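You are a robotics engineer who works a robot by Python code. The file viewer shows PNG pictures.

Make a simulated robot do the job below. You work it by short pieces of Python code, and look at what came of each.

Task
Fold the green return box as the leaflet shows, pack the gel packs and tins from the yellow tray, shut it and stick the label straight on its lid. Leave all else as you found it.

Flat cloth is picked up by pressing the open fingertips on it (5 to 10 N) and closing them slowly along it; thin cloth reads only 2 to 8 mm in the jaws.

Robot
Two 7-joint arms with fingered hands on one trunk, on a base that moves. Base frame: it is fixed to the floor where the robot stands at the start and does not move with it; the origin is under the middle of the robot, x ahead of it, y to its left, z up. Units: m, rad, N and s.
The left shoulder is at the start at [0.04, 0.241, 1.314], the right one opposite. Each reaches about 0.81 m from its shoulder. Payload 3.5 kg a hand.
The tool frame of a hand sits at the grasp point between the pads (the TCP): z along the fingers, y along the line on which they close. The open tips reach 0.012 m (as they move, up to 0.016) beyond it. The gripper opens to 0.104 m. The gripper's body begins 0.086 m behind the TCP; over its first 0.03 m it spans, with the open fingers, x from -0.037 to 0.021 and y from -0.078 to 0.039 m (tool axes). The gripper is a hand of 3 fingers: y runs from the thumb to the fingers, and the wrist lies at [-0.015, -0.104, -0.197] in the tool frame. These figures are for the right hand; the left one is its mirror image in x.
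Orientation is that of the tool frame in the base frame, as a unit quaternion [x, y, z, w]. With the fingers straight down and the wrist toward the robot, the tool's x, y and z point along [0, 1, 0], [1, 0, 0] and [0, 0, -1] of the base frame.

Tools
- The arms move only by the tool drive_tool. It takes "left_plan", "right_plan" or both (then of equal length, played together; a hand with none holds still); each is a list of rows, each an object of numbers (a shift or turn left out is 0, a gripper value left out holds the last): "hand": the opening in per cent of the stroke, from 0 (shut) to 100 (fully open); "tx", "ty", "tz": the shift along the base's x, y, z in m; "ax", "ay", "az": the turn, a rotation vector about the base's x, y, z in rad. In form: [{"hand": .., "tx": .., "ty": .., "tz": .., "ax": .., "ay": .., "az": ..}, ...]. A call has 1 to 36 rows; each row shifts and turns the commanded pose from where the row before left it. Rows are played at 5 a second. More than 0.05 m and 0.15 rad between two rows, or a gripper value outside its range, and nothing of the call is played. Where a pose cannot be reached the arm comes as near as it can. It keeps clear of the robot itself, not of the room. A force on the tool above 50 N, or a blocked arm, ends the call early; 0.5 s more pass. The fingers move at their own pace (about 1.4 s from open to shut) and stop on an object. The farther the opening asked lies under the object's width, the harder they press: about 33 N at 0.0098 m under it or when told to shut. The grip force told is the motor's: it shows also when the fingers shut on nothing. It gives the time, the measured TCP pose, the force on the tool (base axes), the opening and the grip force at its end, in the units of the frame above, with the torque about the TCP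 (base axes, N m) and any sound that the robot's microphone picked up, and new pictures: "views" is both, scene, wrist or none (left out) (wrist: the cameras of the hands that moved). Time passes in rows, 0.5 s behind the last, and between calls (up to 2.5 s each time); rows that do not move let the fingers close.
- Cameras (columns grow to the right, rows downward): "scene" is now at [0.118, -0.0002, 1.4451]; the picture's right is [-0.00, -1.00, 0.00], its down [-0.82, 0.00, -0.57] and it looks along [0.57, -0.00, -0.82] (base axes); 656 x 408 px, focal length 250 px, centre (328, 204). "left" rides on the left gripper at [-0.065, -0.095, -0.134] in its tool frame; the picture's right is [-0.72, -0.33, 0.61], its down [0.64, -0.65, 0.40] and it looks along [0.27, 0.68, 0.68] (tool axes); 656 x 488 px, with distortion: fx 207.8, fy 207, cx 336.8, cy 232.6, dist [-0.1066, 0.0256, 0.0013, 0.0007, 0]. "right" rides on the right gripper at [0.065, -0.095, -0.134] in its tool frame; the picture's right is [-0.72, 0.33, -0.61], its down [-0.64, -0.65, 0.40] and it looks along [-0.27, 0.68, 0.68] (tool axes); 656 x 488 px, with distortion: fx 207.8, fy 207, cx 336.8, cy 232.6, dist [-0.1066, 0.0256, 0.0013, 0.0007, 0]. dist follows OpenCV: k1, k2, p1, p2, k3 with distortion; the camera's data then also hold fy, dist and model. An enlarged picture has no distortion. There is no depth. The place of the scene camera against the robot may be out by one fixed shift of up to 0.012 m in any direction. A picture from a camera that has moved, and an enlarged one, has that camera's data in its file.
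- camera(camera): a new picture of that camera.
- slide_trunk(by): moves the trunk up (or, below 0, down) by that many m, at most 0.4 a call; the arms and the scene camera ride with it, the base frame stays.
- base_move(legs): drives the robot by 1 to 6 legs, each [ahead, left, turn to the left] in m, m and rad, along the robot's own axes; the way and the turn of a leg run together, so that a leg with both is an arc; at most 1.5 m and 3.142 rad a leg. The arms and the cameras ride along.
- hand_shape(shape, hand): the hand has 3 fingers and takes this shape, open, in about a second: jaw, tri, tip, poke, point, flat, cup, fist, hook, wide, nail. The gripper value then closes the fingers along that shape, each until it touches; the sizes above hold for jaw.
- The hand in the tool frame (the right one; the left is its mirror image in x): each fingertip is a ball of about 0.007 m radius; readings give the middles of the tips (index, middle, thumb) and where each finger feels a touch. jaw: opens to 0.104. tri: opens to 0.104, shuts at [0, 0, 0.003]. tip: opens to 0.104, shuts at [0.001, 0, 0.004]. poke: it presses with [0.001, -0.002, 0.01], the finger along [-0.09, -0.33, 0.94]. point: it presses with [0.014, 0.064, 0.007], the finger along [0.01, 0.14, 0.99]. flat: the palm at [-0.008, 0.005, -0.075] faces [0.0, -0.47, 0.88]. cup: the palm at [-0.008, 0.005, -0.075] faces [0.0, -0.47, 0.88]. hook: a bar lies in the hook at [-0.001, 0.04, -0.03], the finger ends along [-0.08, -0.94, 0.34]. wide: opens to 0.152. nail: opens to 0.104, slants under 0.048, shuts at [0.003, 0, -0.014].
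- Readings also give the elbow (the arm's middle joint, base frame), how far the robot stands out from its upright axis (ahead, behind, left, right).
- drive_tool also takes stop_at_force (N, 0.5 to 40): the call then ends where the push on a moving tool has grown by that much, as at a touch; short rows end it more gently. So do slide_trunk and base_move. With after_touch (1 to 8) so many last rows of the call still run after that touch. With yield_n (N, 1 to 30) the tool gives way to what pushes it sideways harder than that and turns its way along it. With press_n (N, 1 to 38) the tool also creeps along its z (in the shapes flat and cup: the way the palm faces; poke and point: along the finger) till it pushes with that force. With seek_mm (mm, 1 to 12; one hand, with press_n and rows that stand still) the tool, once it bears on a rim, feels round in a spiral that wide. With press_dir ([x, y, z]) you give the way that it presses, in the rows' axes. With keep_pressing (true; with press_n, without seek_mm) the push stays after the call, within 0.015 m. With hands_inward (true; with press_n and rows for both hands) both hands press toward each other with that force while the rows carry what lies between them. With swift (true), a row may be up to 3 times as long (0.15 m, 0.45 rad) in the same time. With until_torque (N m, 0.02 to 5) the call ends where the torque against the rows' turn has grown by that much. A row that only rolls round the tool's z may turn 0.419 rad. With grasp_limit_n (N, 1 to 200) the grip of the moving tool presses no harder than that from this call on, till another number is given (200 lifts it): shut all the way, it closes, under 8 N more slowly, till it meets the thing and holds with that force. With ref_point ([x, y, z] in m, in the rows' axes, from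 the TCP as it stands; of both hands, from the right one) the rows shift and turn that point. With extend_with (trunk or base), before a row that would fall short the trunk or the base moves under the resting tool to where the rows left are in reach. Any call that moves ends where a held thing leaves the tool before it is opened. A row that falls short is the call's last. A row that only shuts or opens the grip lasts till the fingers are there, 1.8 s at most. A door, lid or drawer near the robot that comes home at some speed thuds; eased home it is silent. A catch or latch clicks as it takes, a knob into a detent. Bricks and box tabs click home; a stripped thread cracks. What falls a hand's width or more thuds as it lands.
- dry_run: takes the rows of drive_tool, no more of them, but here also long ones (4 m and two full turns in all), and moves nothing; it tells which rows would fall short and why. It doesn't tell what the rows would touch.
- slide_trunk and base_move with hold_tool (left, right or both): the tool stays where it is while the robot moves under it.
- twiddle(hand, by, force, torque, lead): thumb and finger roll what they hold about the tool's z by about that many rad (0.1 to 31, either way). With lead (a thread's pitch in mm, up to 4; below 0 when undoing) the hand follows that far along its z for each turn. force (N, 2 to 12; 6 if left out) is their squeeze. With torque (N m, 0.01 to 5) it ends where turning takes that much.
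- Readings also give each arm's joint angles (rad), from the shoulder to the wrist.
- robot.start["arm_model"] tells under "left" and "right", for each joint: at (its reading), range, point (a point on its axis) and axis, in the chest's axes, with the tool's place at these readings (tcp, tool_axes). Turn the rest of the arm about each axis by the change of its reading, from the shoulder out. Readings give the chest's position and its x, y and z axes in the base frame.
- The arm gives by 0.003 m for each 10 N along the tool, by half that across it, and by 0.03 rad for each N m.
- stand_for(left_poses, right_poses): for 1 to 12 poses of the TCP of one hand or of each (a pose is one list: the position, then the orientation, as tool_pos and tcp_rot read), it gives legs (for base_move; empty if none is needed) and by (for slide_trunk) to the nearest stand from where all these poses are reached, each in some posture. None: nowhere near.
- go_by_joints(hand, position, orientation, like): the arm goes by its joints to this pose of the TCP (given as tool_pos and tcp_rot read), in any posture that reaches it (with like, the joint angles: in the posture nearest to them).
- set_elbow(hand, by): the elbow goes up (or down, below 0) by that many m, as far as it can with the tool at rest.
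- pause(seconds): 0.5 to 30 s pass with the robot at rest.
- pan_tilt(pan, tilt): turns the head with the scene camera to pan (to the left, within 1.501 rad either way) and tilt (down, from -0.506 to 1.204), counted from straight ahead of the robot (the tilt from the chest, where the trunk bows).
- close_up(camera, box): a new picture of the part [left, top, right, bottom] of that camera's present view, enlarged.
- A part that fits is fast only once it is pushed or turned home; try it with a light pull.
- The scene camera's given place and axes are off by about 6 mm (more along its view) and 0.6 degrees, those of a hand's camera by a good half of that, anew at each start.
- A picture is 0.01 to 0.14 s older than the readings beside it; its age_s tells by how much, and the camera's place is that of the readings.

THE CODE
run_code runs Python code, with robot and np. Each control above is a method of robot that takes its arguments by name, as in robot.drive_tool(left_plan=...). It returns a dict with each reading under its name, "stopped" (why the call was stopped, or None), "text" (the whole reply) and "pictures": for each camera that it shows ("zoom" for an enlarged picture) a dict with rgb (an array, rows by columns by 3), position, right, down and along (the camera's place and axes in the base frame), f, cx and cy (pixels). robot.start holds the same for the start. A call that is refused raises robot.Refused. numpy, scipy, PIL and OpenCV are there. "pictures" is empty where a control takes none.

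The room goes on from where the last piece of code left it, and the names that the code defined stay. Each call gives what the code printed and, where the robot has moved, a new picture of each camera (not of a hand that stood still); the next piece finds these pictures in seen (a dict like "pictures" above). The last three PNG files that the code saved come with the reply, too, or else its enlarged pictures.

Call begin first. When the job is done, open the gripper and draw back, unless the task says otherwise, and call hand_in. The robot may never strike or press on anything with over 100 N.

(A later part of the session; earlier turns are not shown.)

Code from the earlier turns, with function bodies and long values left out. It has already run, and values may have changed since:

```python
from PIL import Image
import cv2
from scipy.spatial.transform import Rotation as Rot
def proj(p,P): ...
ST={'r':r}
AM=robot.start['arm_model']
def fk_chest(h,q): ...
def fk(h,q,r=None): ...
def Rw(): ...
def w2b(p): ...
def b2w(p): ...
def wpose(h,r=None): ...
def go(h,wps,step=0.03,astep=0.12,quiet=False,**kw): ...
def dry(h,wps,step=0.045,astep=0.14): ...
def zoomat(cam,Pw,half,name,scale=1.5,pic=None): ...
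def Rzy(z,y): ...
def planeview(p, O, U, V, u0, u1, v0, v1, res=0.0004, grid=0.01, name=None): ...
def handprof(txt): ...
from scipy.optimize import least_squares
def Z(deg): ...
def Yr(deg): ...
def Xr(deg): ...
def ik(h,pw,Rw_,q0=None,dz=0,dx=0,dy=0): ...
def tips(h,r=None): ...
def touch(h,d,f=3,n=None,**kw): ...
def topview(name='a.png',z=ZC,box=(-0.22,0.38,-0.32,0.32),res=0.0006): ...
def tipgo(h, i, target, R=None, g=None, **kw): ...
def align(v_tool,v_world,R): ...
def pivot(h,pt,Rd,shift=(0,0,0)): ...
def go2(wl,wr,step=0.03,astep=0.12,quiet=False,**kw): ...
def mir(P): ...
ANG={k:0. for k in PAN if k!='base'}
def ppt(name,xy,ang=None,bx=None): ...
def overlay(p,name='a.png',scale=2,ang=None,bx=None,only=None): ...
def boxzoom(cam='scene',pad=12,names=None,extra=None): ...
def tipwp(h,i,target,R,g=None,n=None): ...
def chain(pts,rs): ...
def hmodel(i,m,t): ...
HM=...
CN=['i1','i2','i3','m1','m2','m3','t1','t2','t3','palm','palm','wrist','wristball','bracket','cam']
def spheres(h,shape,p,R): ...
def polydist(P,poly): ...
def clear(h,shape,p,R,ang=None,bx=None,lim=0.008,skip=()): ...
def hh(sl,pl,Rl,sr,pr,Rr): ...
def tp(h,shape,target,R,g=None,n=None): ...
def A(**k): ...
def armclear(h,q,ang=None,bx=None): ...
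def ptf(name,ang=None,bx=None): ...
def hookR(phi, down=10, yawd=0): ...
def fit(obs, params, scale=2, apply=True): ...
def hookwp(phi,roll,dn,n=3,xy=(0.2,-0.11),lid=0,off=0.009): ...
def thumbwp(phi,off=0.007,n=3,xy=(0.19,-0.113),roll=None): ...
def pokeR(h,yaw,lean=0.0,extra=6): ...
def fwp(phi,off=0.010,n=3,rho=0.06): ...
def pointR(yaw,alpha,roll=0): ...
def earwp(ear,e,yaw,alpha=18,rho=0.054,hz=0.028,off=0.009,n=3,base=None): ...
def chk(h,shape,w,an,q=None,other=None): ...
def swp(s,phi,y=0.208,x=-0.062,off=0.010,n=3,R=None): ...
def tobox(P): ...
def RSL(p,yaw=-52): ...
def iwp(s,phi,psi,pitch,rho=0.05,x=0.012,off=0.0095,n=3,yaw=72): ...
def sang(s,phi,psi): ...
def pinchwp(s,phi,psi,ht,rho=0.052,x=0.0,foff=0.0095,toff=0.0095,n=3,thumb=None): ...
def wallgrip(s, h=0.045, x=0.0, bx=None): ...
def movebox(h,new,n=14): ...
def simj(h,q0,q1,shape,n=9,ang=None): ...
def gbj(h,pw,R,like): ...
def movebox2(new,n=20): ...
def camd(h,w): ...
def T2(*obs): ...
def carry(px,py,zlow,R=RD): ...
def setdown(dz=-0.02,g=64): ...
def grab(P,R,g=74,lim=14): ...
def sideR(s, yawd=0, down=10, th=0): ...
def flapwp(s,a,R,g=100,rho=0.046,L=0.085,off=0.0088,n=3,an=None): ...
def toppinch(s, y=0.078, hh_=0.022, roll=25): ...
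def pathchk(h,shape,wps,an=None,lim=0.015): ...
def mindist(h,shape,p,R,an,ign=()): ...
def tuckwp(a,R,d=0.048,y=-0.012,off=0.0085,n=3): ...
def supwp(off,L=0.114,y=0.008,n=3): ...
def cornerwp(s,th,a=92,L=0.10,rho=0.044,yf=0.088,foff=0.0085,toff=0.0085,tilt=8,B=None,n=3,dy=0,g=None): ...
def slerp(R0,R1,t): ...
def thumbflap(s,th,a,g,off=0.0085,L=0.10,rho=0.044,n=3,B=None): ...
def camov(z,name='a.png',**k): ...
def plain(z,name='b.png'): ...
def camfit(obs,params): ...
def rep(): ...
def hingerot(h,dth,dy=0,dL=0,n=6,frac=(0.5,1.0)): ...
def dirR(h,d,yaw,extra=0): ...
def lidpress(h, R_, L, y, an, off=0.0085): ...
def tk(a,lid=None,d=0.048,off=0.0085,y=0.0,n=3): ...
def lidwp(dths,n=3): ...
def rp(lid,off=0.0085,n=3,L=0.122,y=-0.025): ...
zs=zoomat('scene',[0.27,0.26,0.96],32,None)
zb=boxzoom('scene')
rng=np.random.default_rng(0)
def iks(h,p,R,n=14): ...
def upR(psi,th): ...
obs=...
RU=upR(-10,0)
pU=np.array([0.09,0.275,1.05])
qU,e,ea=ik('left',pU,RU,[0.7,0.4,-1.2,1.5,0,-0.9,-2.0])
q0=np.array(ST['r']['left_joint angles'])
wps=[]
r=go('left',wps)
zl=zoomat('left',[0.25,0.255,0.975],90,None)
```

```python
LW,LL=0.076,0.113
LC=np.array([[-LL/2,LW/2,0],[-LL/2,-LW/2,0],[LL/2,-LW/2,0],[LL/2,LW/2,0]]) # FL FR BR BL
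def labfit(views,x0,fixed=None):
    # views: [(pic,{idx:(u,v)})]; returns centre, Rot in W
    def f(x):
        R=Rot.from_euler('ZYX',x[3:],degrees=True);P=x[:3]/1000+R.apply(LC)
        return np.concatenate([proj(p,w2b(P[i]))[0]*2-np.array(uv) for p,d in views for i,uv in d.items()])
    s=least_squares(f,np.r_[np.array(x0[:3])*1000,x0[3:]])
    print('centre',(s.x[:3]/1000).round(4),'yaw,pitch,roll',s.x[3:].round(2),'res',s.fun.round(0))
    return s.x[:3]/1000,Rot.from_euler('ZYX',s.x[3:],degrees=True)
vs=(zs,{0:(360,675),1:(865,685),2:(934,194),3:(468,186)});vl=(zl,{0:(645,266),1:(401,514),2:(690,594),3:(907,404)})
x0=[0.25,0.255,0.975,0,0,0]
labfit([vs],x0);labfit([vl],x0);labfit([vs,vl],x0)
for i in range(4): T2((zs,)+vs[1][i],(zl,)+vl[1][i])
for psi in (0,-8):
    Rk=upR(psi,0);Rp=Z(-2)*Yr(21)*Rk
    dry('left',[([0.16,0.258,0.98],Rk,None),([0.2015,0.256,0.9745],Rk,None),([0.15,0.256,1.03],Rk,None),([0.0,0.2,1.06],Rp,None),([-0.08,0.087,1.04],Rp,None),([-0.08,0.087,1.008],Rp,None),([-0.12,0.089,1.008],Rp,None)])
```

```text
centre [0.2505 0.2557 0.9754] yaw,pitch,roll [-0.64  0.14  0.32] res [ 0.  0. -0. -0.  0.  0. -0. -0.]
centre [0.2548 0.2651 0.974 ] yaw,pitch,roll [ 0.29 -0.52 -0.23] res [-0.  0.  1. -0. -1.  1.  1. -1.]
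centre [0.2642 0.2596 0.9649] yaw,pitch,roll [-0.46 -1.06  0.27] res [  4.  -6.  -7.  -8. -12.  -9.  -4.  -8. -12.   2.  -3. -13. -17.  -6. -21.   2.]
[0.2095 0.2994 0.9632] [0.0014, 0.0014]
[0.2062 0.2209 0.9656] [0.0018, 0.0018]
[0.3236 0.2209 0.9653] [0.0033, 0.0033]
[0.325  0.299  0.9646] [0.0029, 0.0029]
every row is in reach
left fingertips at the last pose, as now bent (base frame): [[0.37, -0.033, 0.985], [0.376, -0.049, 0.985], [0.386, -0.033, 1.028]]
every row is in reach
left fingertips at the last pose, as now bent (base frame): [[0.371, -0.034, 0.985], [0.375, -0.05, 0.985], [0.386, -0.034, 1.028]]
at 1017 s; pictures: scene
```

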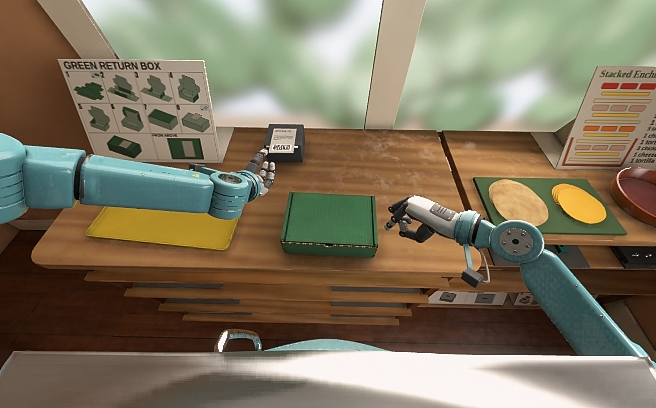

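```python
RK=upR(-3,0)
wps=[(np.array([0.15,0.265,1.02]),RK,None),(np.array([0.162,0.260,0.9755]),RK,None,6)]
pathchk('left',('jaw',30),wps,ANG)
r=go('left',wps,step=0.015)
def tipsov(z,h,name):
    im=cv2.resize(np.ascontiguousarray(z['rgb']),None,fx=2,fy=2,interpolation=cv2.INTER_CUBIC)
    for P in tips(h):
        Pb=w2b(P);uv=proj(z,Pb)[0]*2;rad=0.007/((Pb-z['position'])@z['along'])*z['f']*2
        cv2.circle(im,(int(uv[0]),int(uv[1])),int(rad),(255,0,255),1,cv2.LINE_AA)
    Image.fromarray(im).save(name)
zl=zoomat('left',[0.215,0.26,0.975],100,None);tipsov(zl,'left','l.png')
zs2=zoomat('scene',[0.22,0.26,0.97],36,None);tipsov(zs2,'left','a.png')
zr=zoomat('right',[0.2,0.26,0.97],55,None);tipsov(zr,'left','r.png')
print(tips('left'))
```

```text
1 [0.15  0.265 1.02 ] [ 1.27  0.42 -2.    1.37  0.14 -0.83 -1.31] 0.0 (0.531, 1.12)  
1 [0.162 0.26  0.976] [ 1.16  0.31 -1.99  1.13  0.08 -0.71 -1.26] 0.0 (0.539, 1.08)  
left W [0.1628 0.2596 0.9755] z [ 1.   -0.05  0.  ] y [ 0. -0. -1.] Fw [-0.1  0.5  0.3] w 0.0299 gf 0.0 jaw q [1.154, 0.311, -1.976, 1.114, 0.07, -0.709, -1.269]
[[0.1675 0.2656 0.9521]
 [0.1663 0.2478 0.9522]
 [0.1647 0.2602 0.9981]]
at 1020 s; pictures: scene, left, l.png, a.png, r.png
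```

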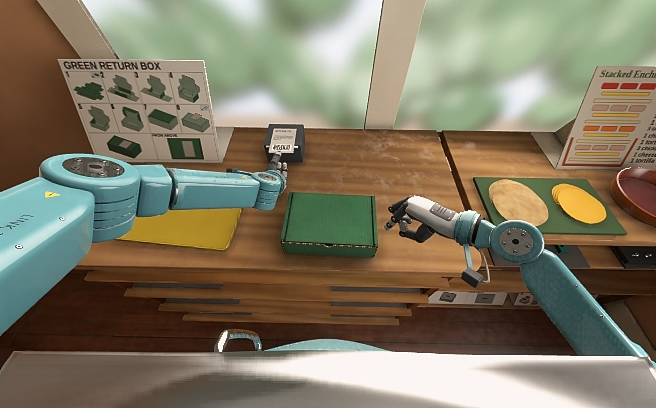

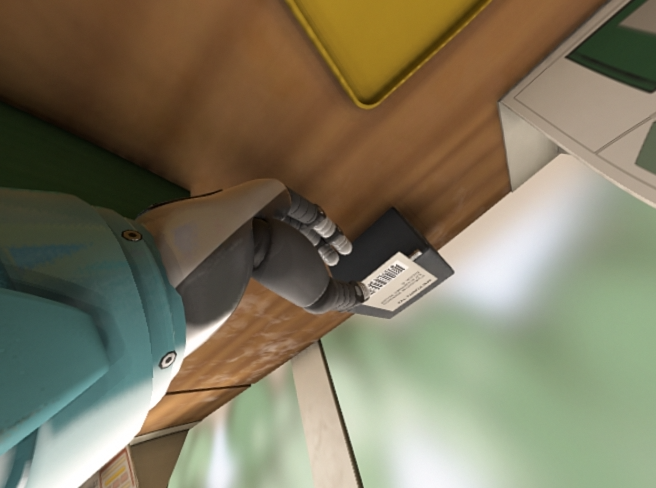

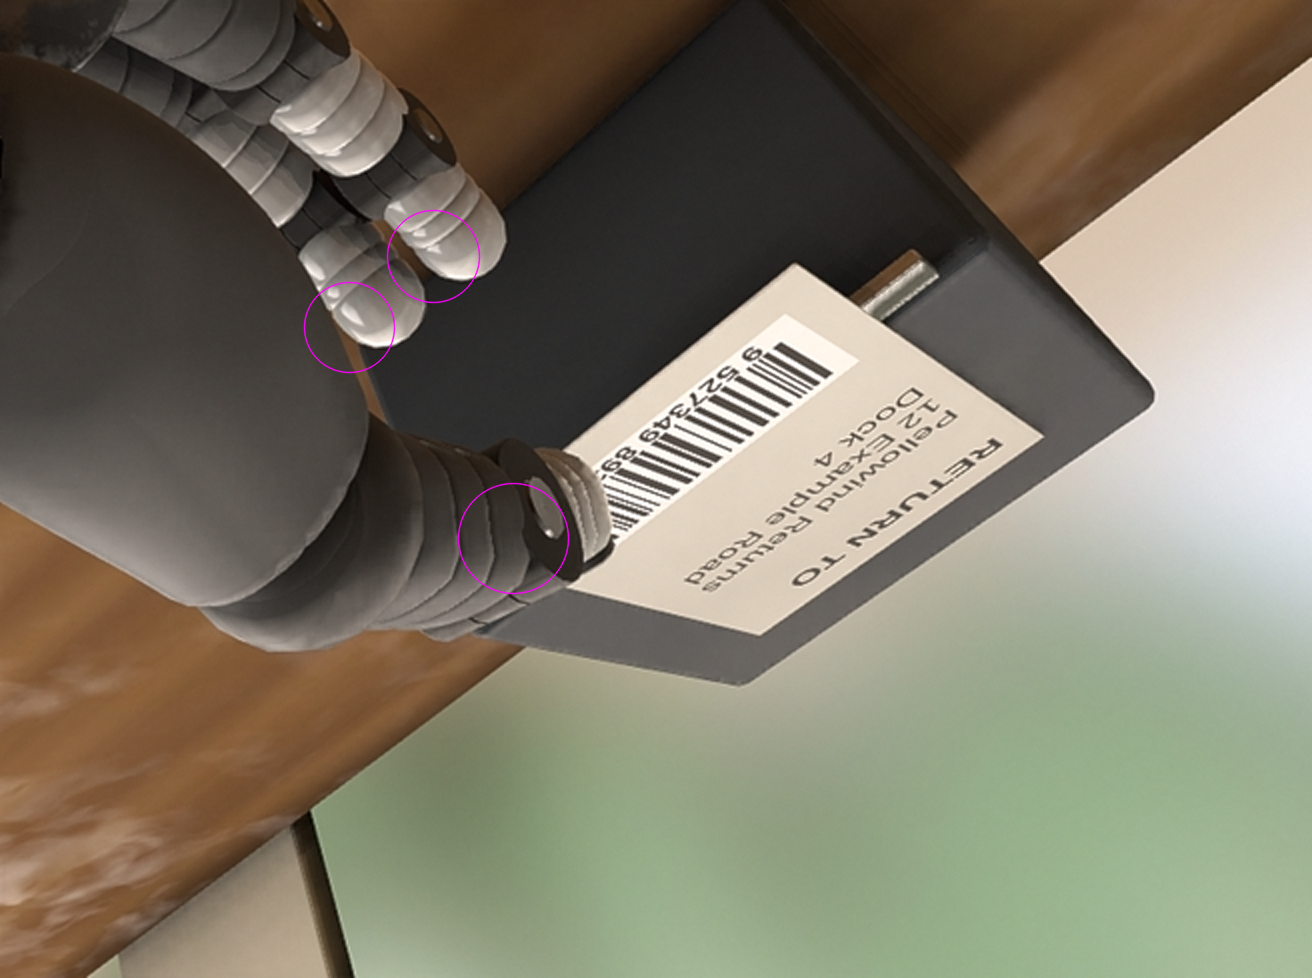

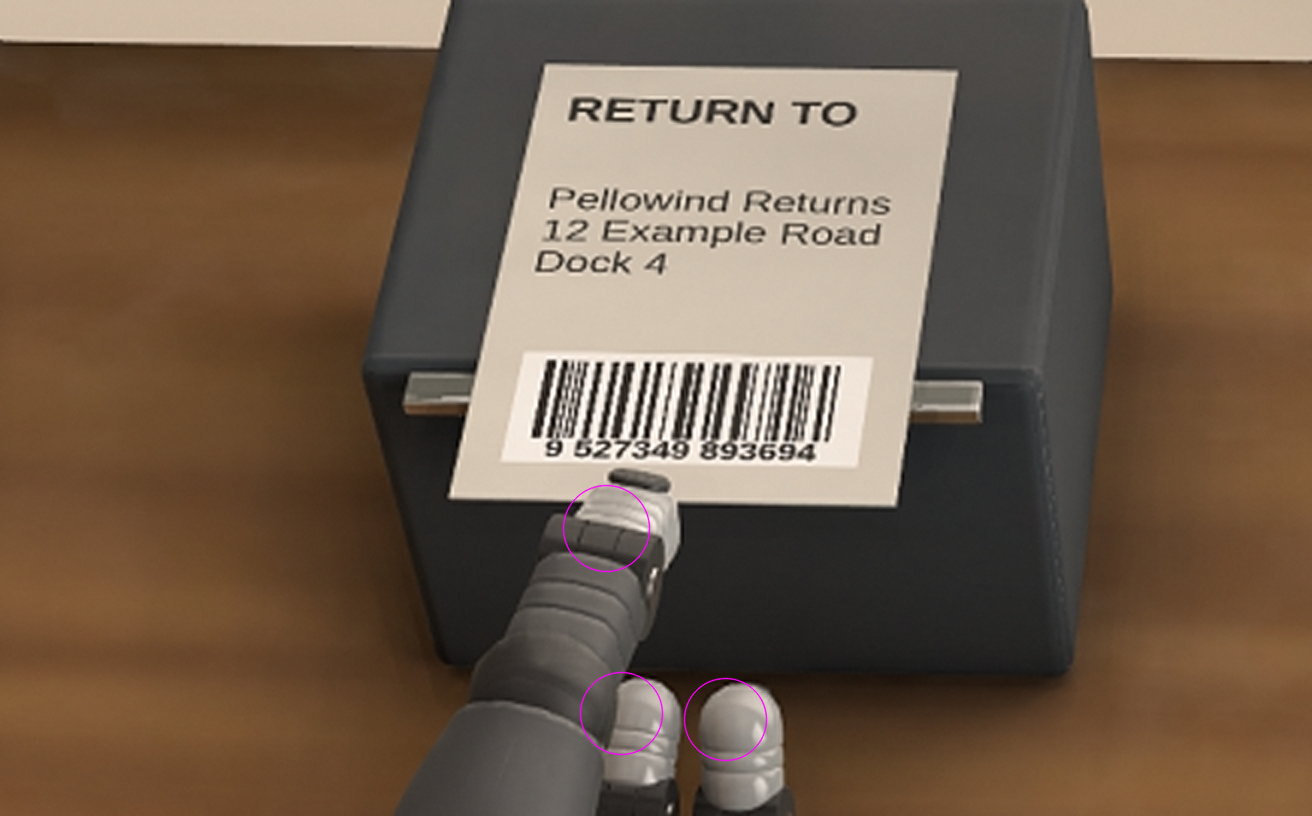

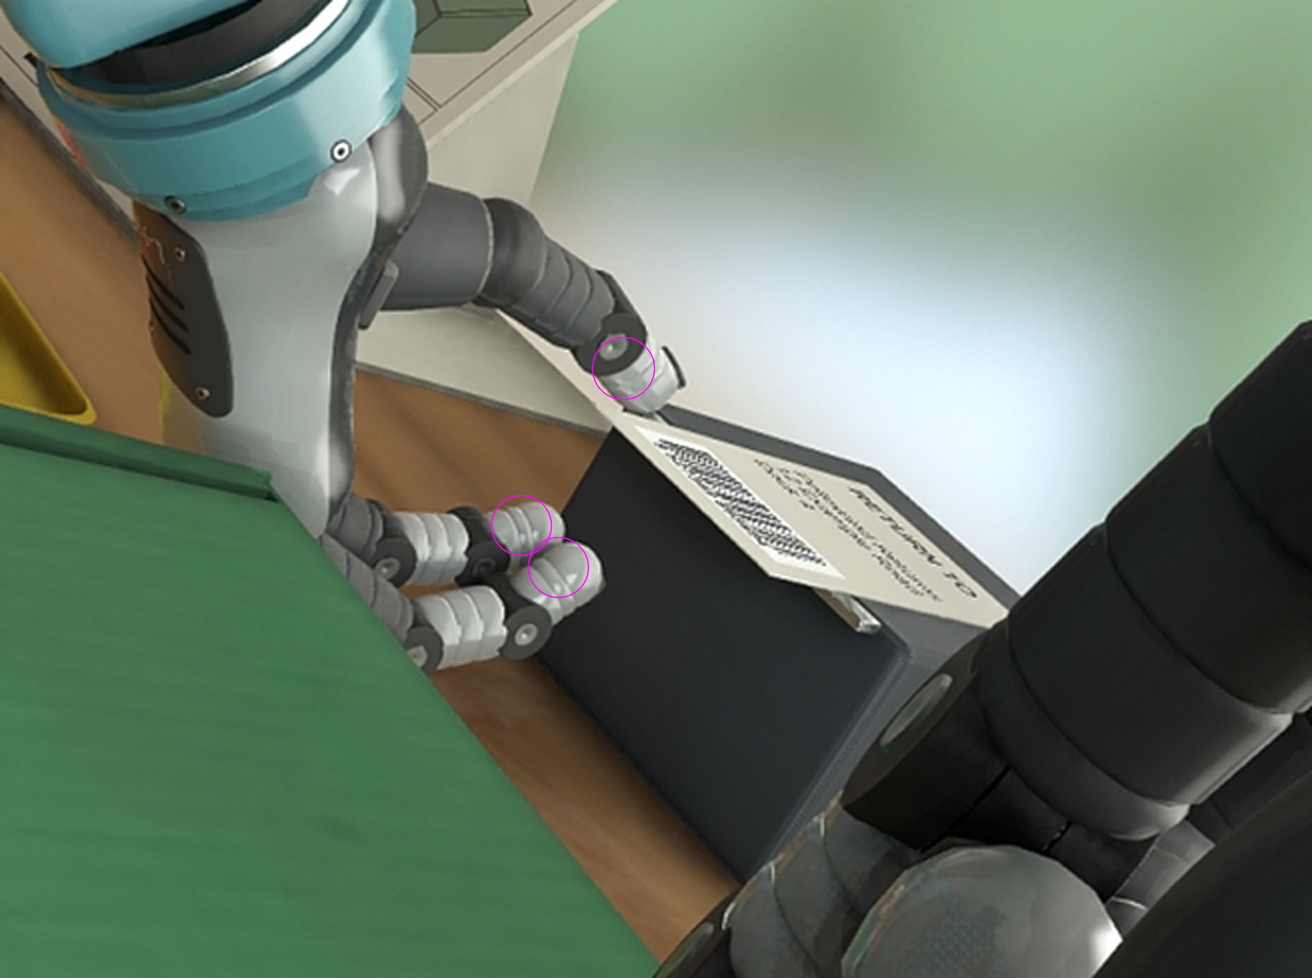

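```python
def corr(z,off):
    z=dict(z);z['position']=np.array(z['position'])+off[0]*np.array(z['right'])+off[1]*np.array(z['down']);return z
def calib(z,P,uv):
    Pb=w2b(P);d=(Pb-z['position'])@z['along'];e=(np.array(uv)/2-proj(z,Pb)[0])*d/z['f'];return -e
T=tips('left')
OL=(calib(zl,T[0],(462,235))+calib(zl,T[1],(380,304)))/2
OS=(calib(zs2,T[0],(640,717))+calib(zs2,T[1],(742,722)))/2
OR=(calib(zr,T[0],(535,528))+calib(zr,T[1],(572,570)))/2
print(OL,OS,OR)
a,b,c=corr(zl,OL),corr(zs2,OS),corr(zr,OR)
T2((a,795,263),(b,449,498));T2((b,896,506),(c,771,576));T2((a,1044,435),(b,545,65));T2((a,761,635),(b,958,71))
labfit([(a,{0:(795,263),3:(1044,435),2:(761,635)}),(b,{0:(449,498),1:(896,506),2:(958,71),3:(545,65)}),(c,{1:(771,576)})],x0)
print('bar');T2((a,915,252),(b,404,413));T2((b,980,421),(c,860,629))
print('old view');labfit([(corr(vl[0],OL),vl[1])],x0)
```

```text
[-0.0045  0.0034] [-0.003  -0.0005] [-0.0031 -0.0005]
[0.1971 0.298  0.9739] [0.0001, 0.0001]
[0.1967 0.2218 0.9734] [0.0002, 0.0002]
[0.3108 0.2975 0.9739] [0.001, 0.001]
[0.3108 0.2214 0.9738] [0.0015, 0.0015]
centre [0.2536 0.2596 0.9738] yaw,pitch,roll [-0.32 -0.33  0.2 ] res [ 0. -0. -6.  1. -8. -2.  1.  1. -0. -2. -5. -4. -4. -4. -1.  0.]
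bar
[0.2205 0.3099 0.9717] [0.0003, 0.0003]
[0.2204 0.2096 0.9708] [0.0003, 0.0003]
old view
centre [0.2525 0.26   0.9748] yaw,pitch,roll [ 0.29 -0.52 -0.23] res [-0.  0.  1. -0. -1.  1.  1. -1.]
at 1020 s; pictures: none, as the robot has not moved
```

```python
r=go('left',[(np.array([0.18,0.2615,0.9742]),RK,14,4),(np.array([0.2043,0.2615,0.9742]),RK,14,8)],stop_at_force=3)
print(tips('left'))
zl=zoomat('left',[0.215,0.26,0.975],80,None);plain(zl,'l.png')
zr=zoomat('right',[0.21,0.26,0.975],42,None);plain(zr,'r.png')
```

```text
left W [0.2048 0.2607 0.973 ] z [ 1.   -0.06 -0.01] y [-0.    0.01 -1.  ] Fw [0.1 0.1 0.5] w 0.0137 gf 0.2 jaw q [1.15, 0.187, -1.986, 0.81, 0.187, -0.518, -1.363]
[[0.2092 0.266  0.9589]
 [0.208  0.2488 0.9595]
 [0.208  0.2603 0.988 ]]
at 1023 s; pictures: scene, left, l.png, r.png
```

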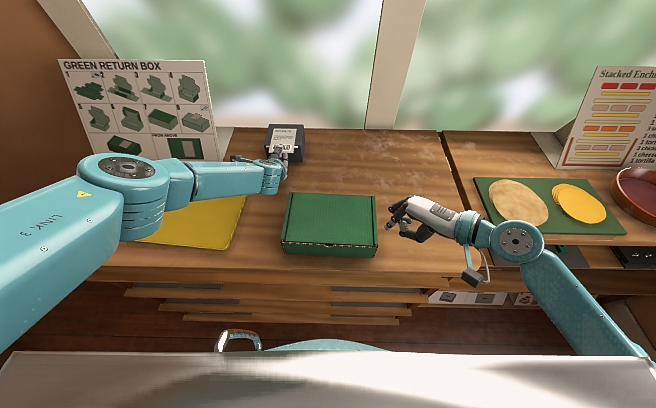

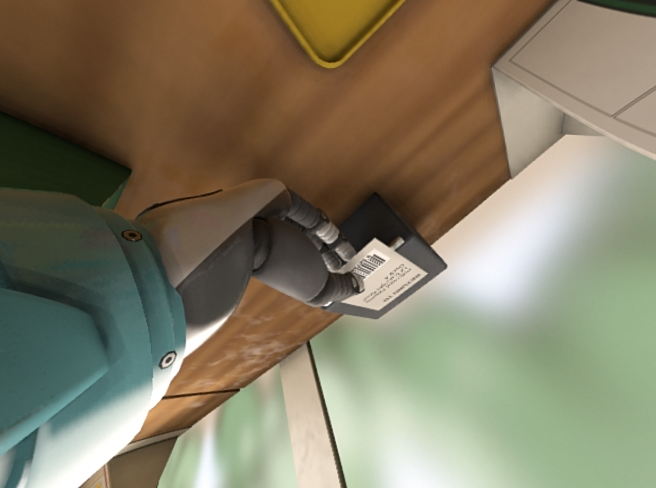

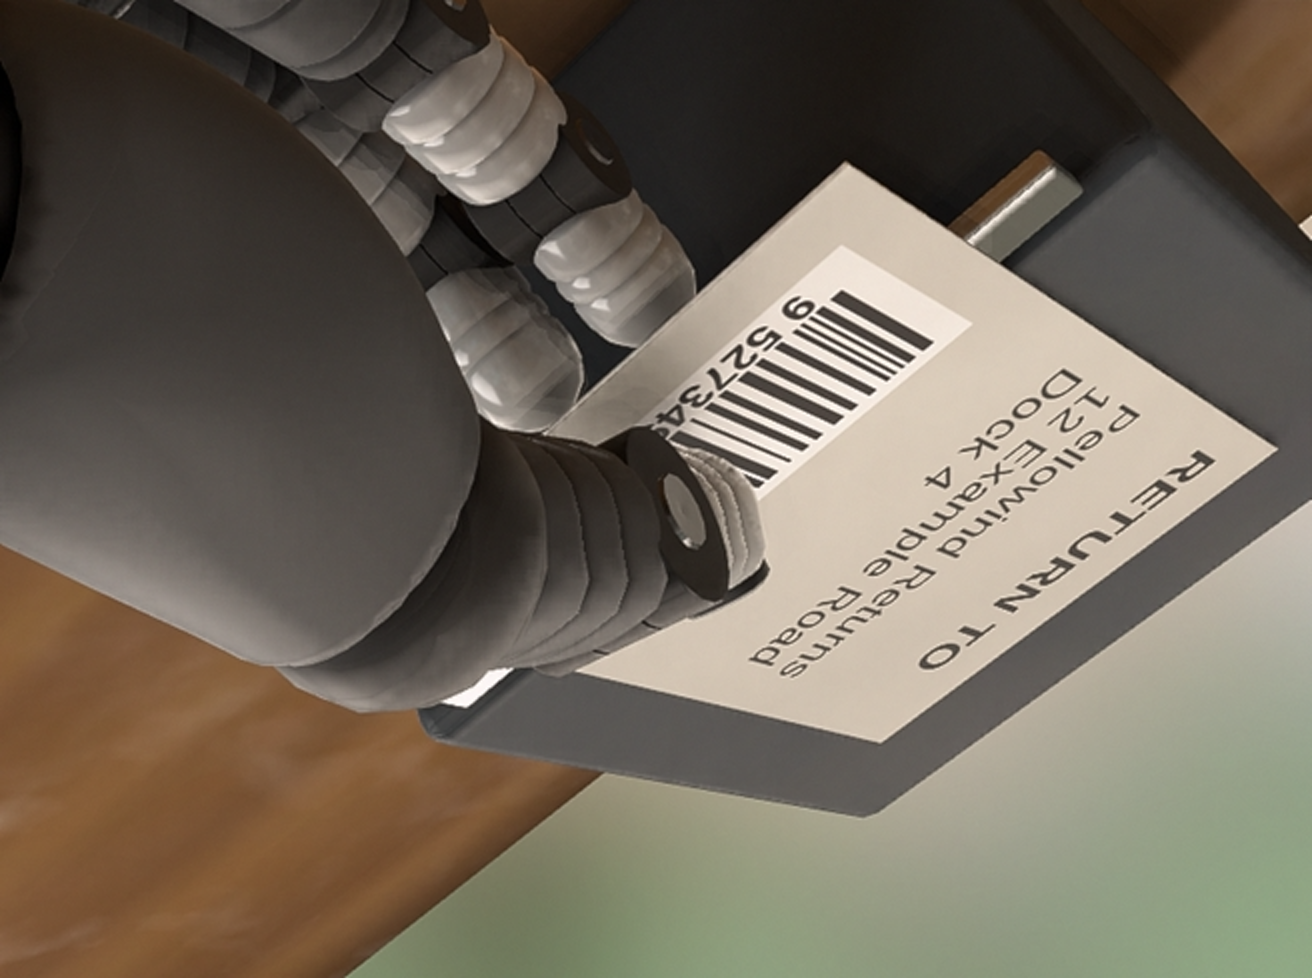

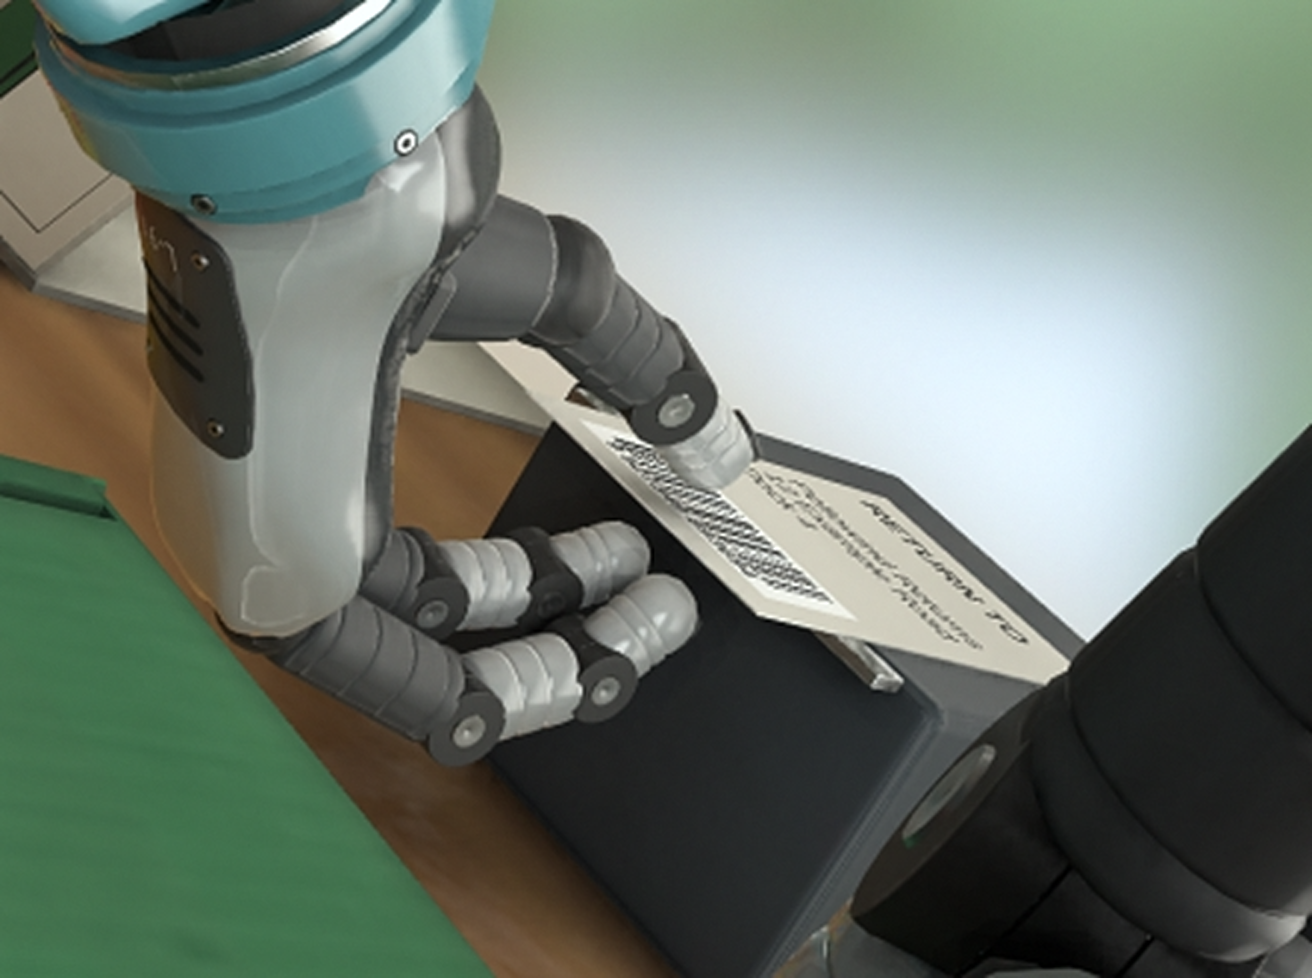

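```python
r=go('left',[(None,None,9,2),(None,None,5,2),(None,None,0,6)],grasp_limit_n=7)
print(tips('left'),r['left_fingertips'])
zl=zoomat('left',[0.215,0.26,0.975],80,None);plain(zl,'l.png')
zr=zoomat('right',[0.21,0.26,0.975],42,None);plain(zr,'r.png')
```

```text
left W [0.2029 0.2622 0.9743] z [ 1.   -0.06 -0.01] y [-0.    0.01 -1.  ] Fw [-0.2  0.1  2.8] w 0.0057 gf 7.1 jaw q [1.152, 0.188, -1.986, 0.813, 0.187, -0.522, -1.363]
  > left_mean force: [-0.38, -0.08, 1.86]
  > left_touch: [[-0.0051, -0.0006, 0.0021], -, [0.0001, -0.0019, 0.0018]]
  > right_mean force: [-0.23, -0.11, -0.14]
[[0.2069 0.2679 0.9699]
 [0.2054 0.2516 0.9661]
 [0.205  0.2623 0.9811]] [[-0.0059, 0.0044, 0.0036], [0.0105, 0.0081, 0.0031], [-0.0002, -0.0068, 0.002]]
at 1026 s; pictures: scene, left, l.png, r.png
```

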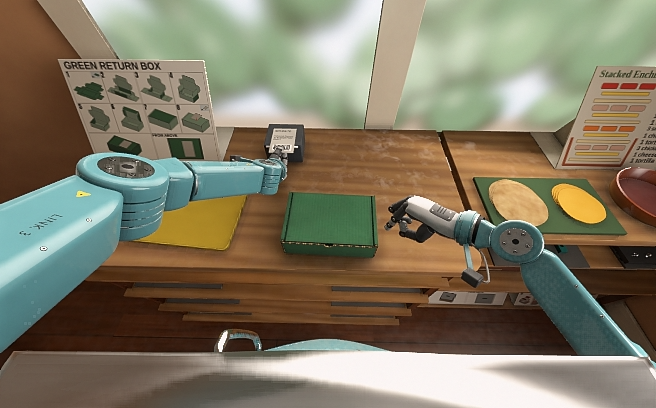

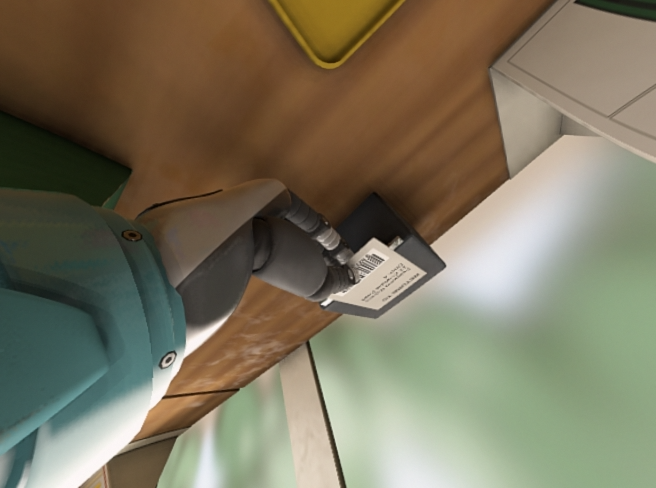

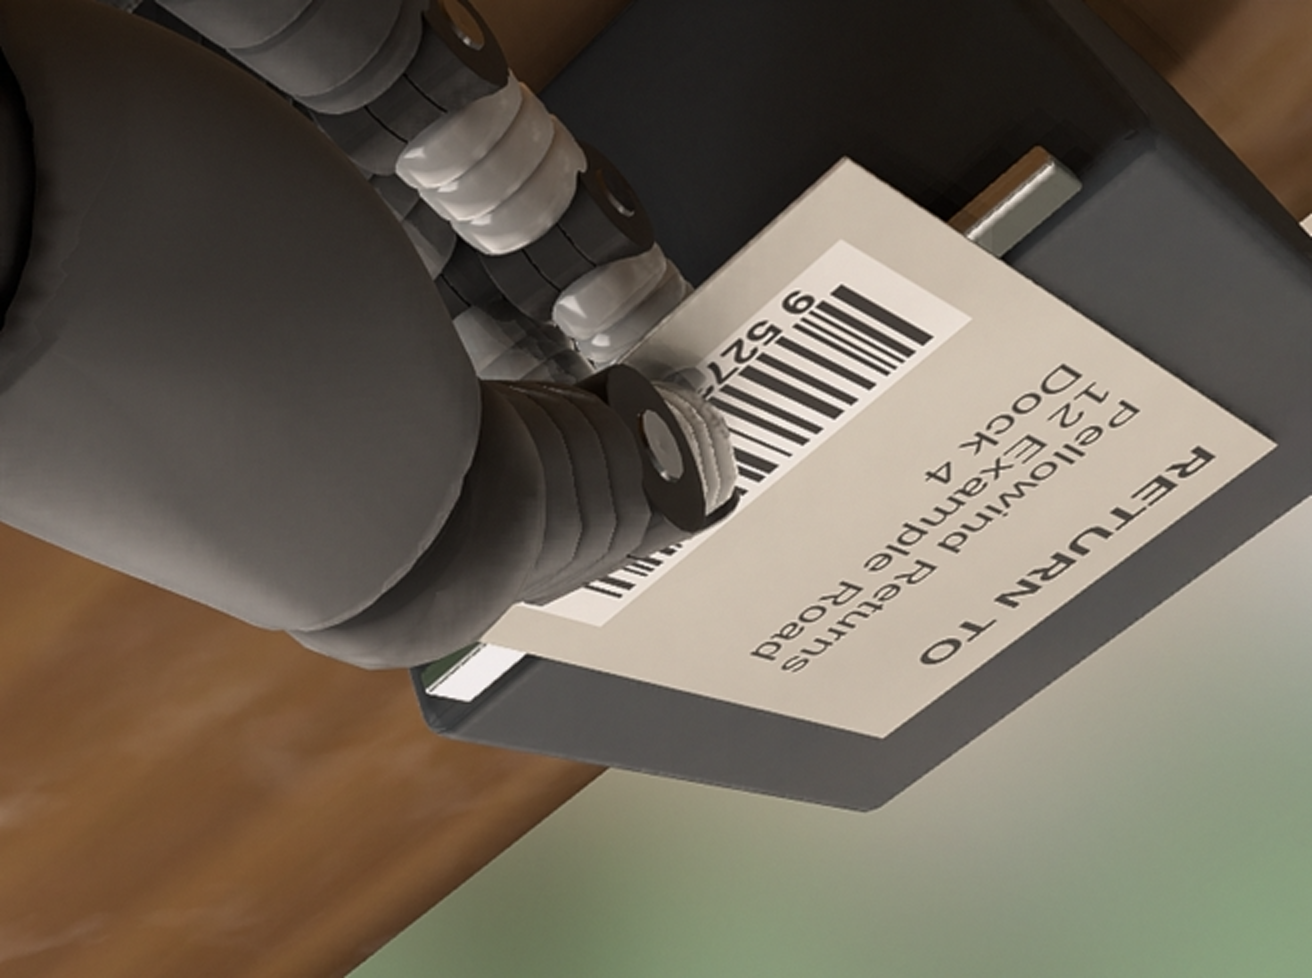

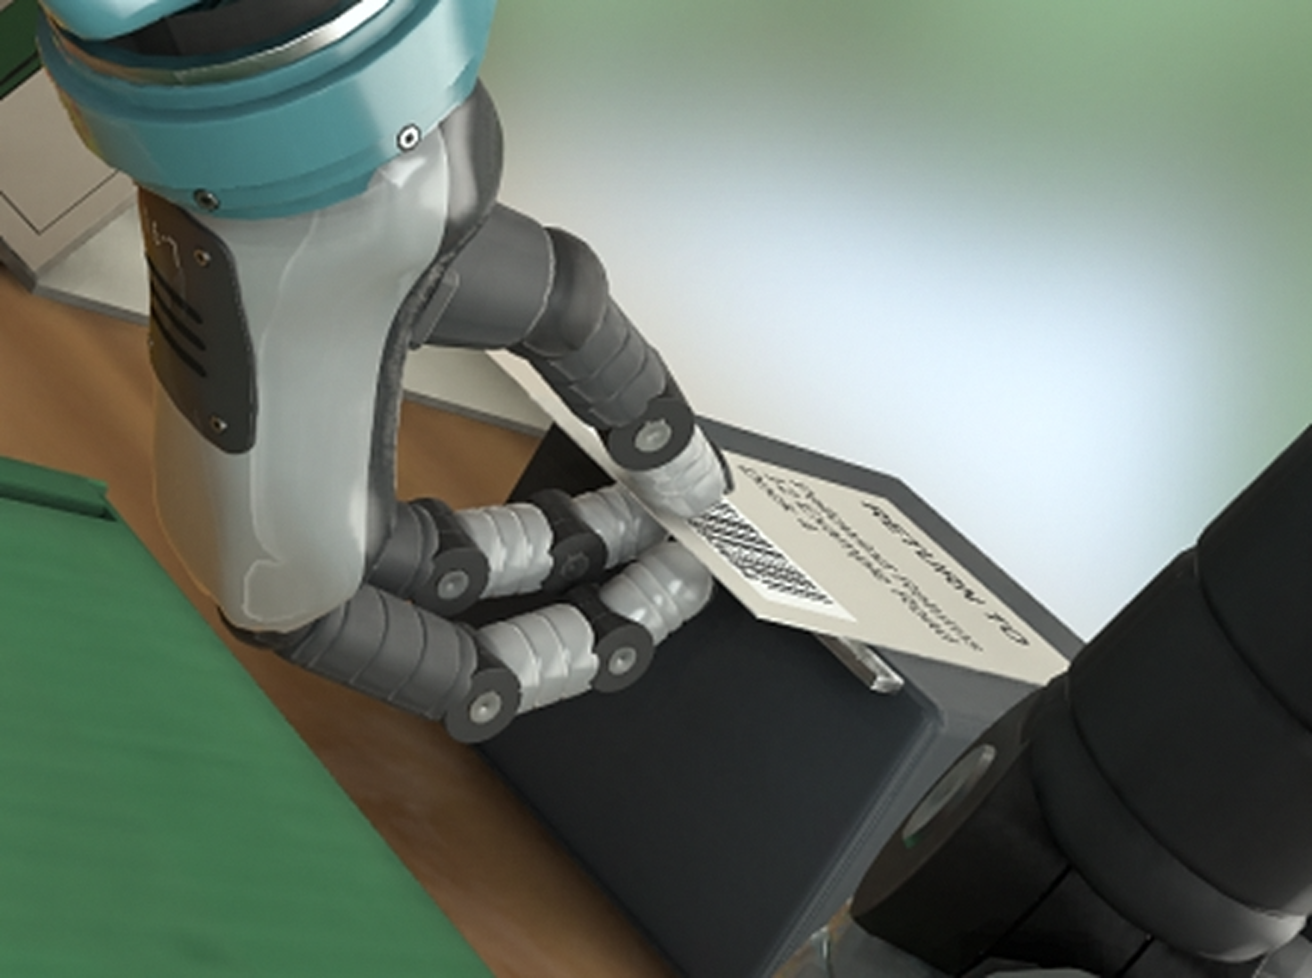

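```python
p,R=wpose('left')
r=go('left',[(p+[0,0,0.001],None,0,2),(None,None,0,6)],grasp_limit_n=14)
print(tips('left'),r['left_fingertips'],r['left_torque'] if 'left_torque' in r else '')
zr=zoomat('right',[0.21,0.26,0.975],42,None);plain(zr,'r.png')
```

```text
left W [0.2034 0.2616 0.9759] z [ 1.   -0.06 -0.01] y [-0.01  0.   -1.  ] Fw [-0.4 -0.   2.2] w 0.0037 gf 14.4 jaw q [1.155, 0.192, -1.986, 0.82, 0.192, -0.522, -1.367]
  > left_mean force: [-0.68, -0.84, 1.73]
  > left_touch: [[-0.0068, 0.0002, 0.0027], [0.0119, -0.0002, 0.0014], [-0.0005, 0.0, 0.0018]]
  > right_mean force: [-0.15, 0.18, 0.03]
[[0.2066 0.2673 0.9712]
 [0.2061 0.2502 0.9702]
 [0.2055 0.2617 0.9809]] [[-0.0059, 0.0047, 0.0029], [0.0112, 0.0056, 0.0033], [-0.0003, -0.005, 0.002]]
at 1028 s; pictures: scene, left, r.png
```

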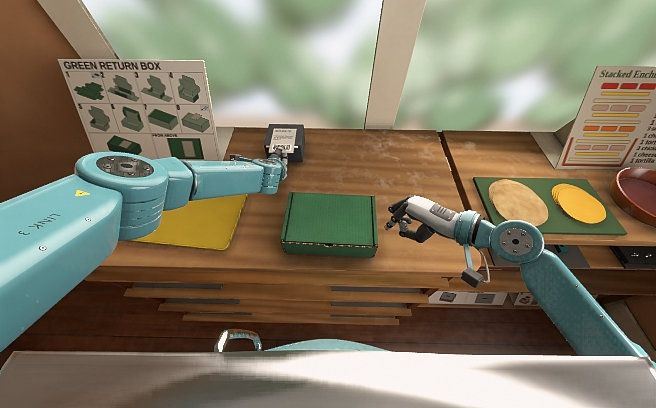

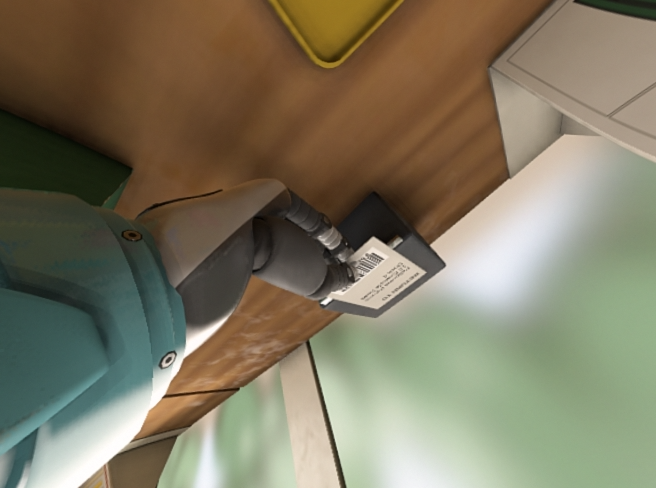

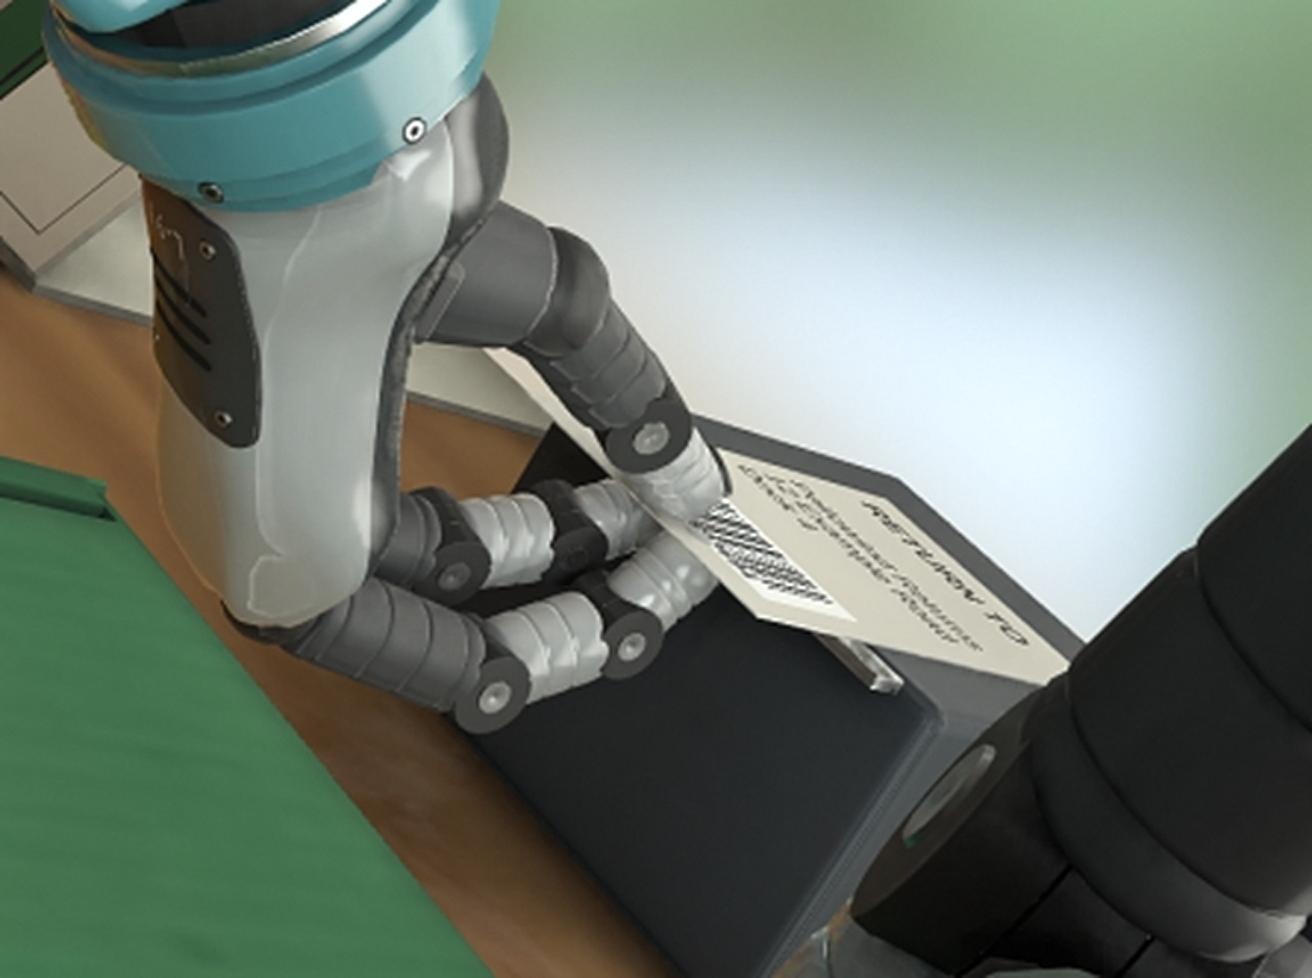

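```python
p,R=wpose('left')
r=go('left',[(p+[-0.012,0,0.002],None,None,8),(None,None,None,3)],stop_at_force=6)
print(tips('left'),r['left_fingertips'])
zl=zoomat('left',[0.225,0.26,0.975],80,None);plain(zl,'l.png')
zr=zoomat('right',[0.21,0.26,0.975],42,None);plain(zr,'r.png')
```

```text
left W [0.1922 0.2615 0.9785] z [ 1.   -0.06 -0.01] y [-0.    0.01 -1.  ] Fw [0.1 0.2 0.2] w 0.0028 gf 14.1 jaw q [1.164, 0.236, -1.979, 0.925, 0.161, -0.583, -1.346]
  > left_mean force: [0.14, -0.08, -0.14]
  > left_touch: [[-0.0061, 0.0009, 0.0022], [0.0108, 0.0015, 0.002], [-0.0016, -0.0004, 0.0017]]
  > right_mean force: [0.17, 0.04, -0.24]
[[0.1956 0.2692 0.9736]
 [0.1933 0.2508 0.9717]
 [0.1942 0.2616 0.9835]] [[-0.0079, 0.0049, 0.003], [0.0106, 0.0067, 0.0018], [-0.0003, -0.005, 0.002]]
at 1030 s; pictures: scene, left, l.png, r.png
```

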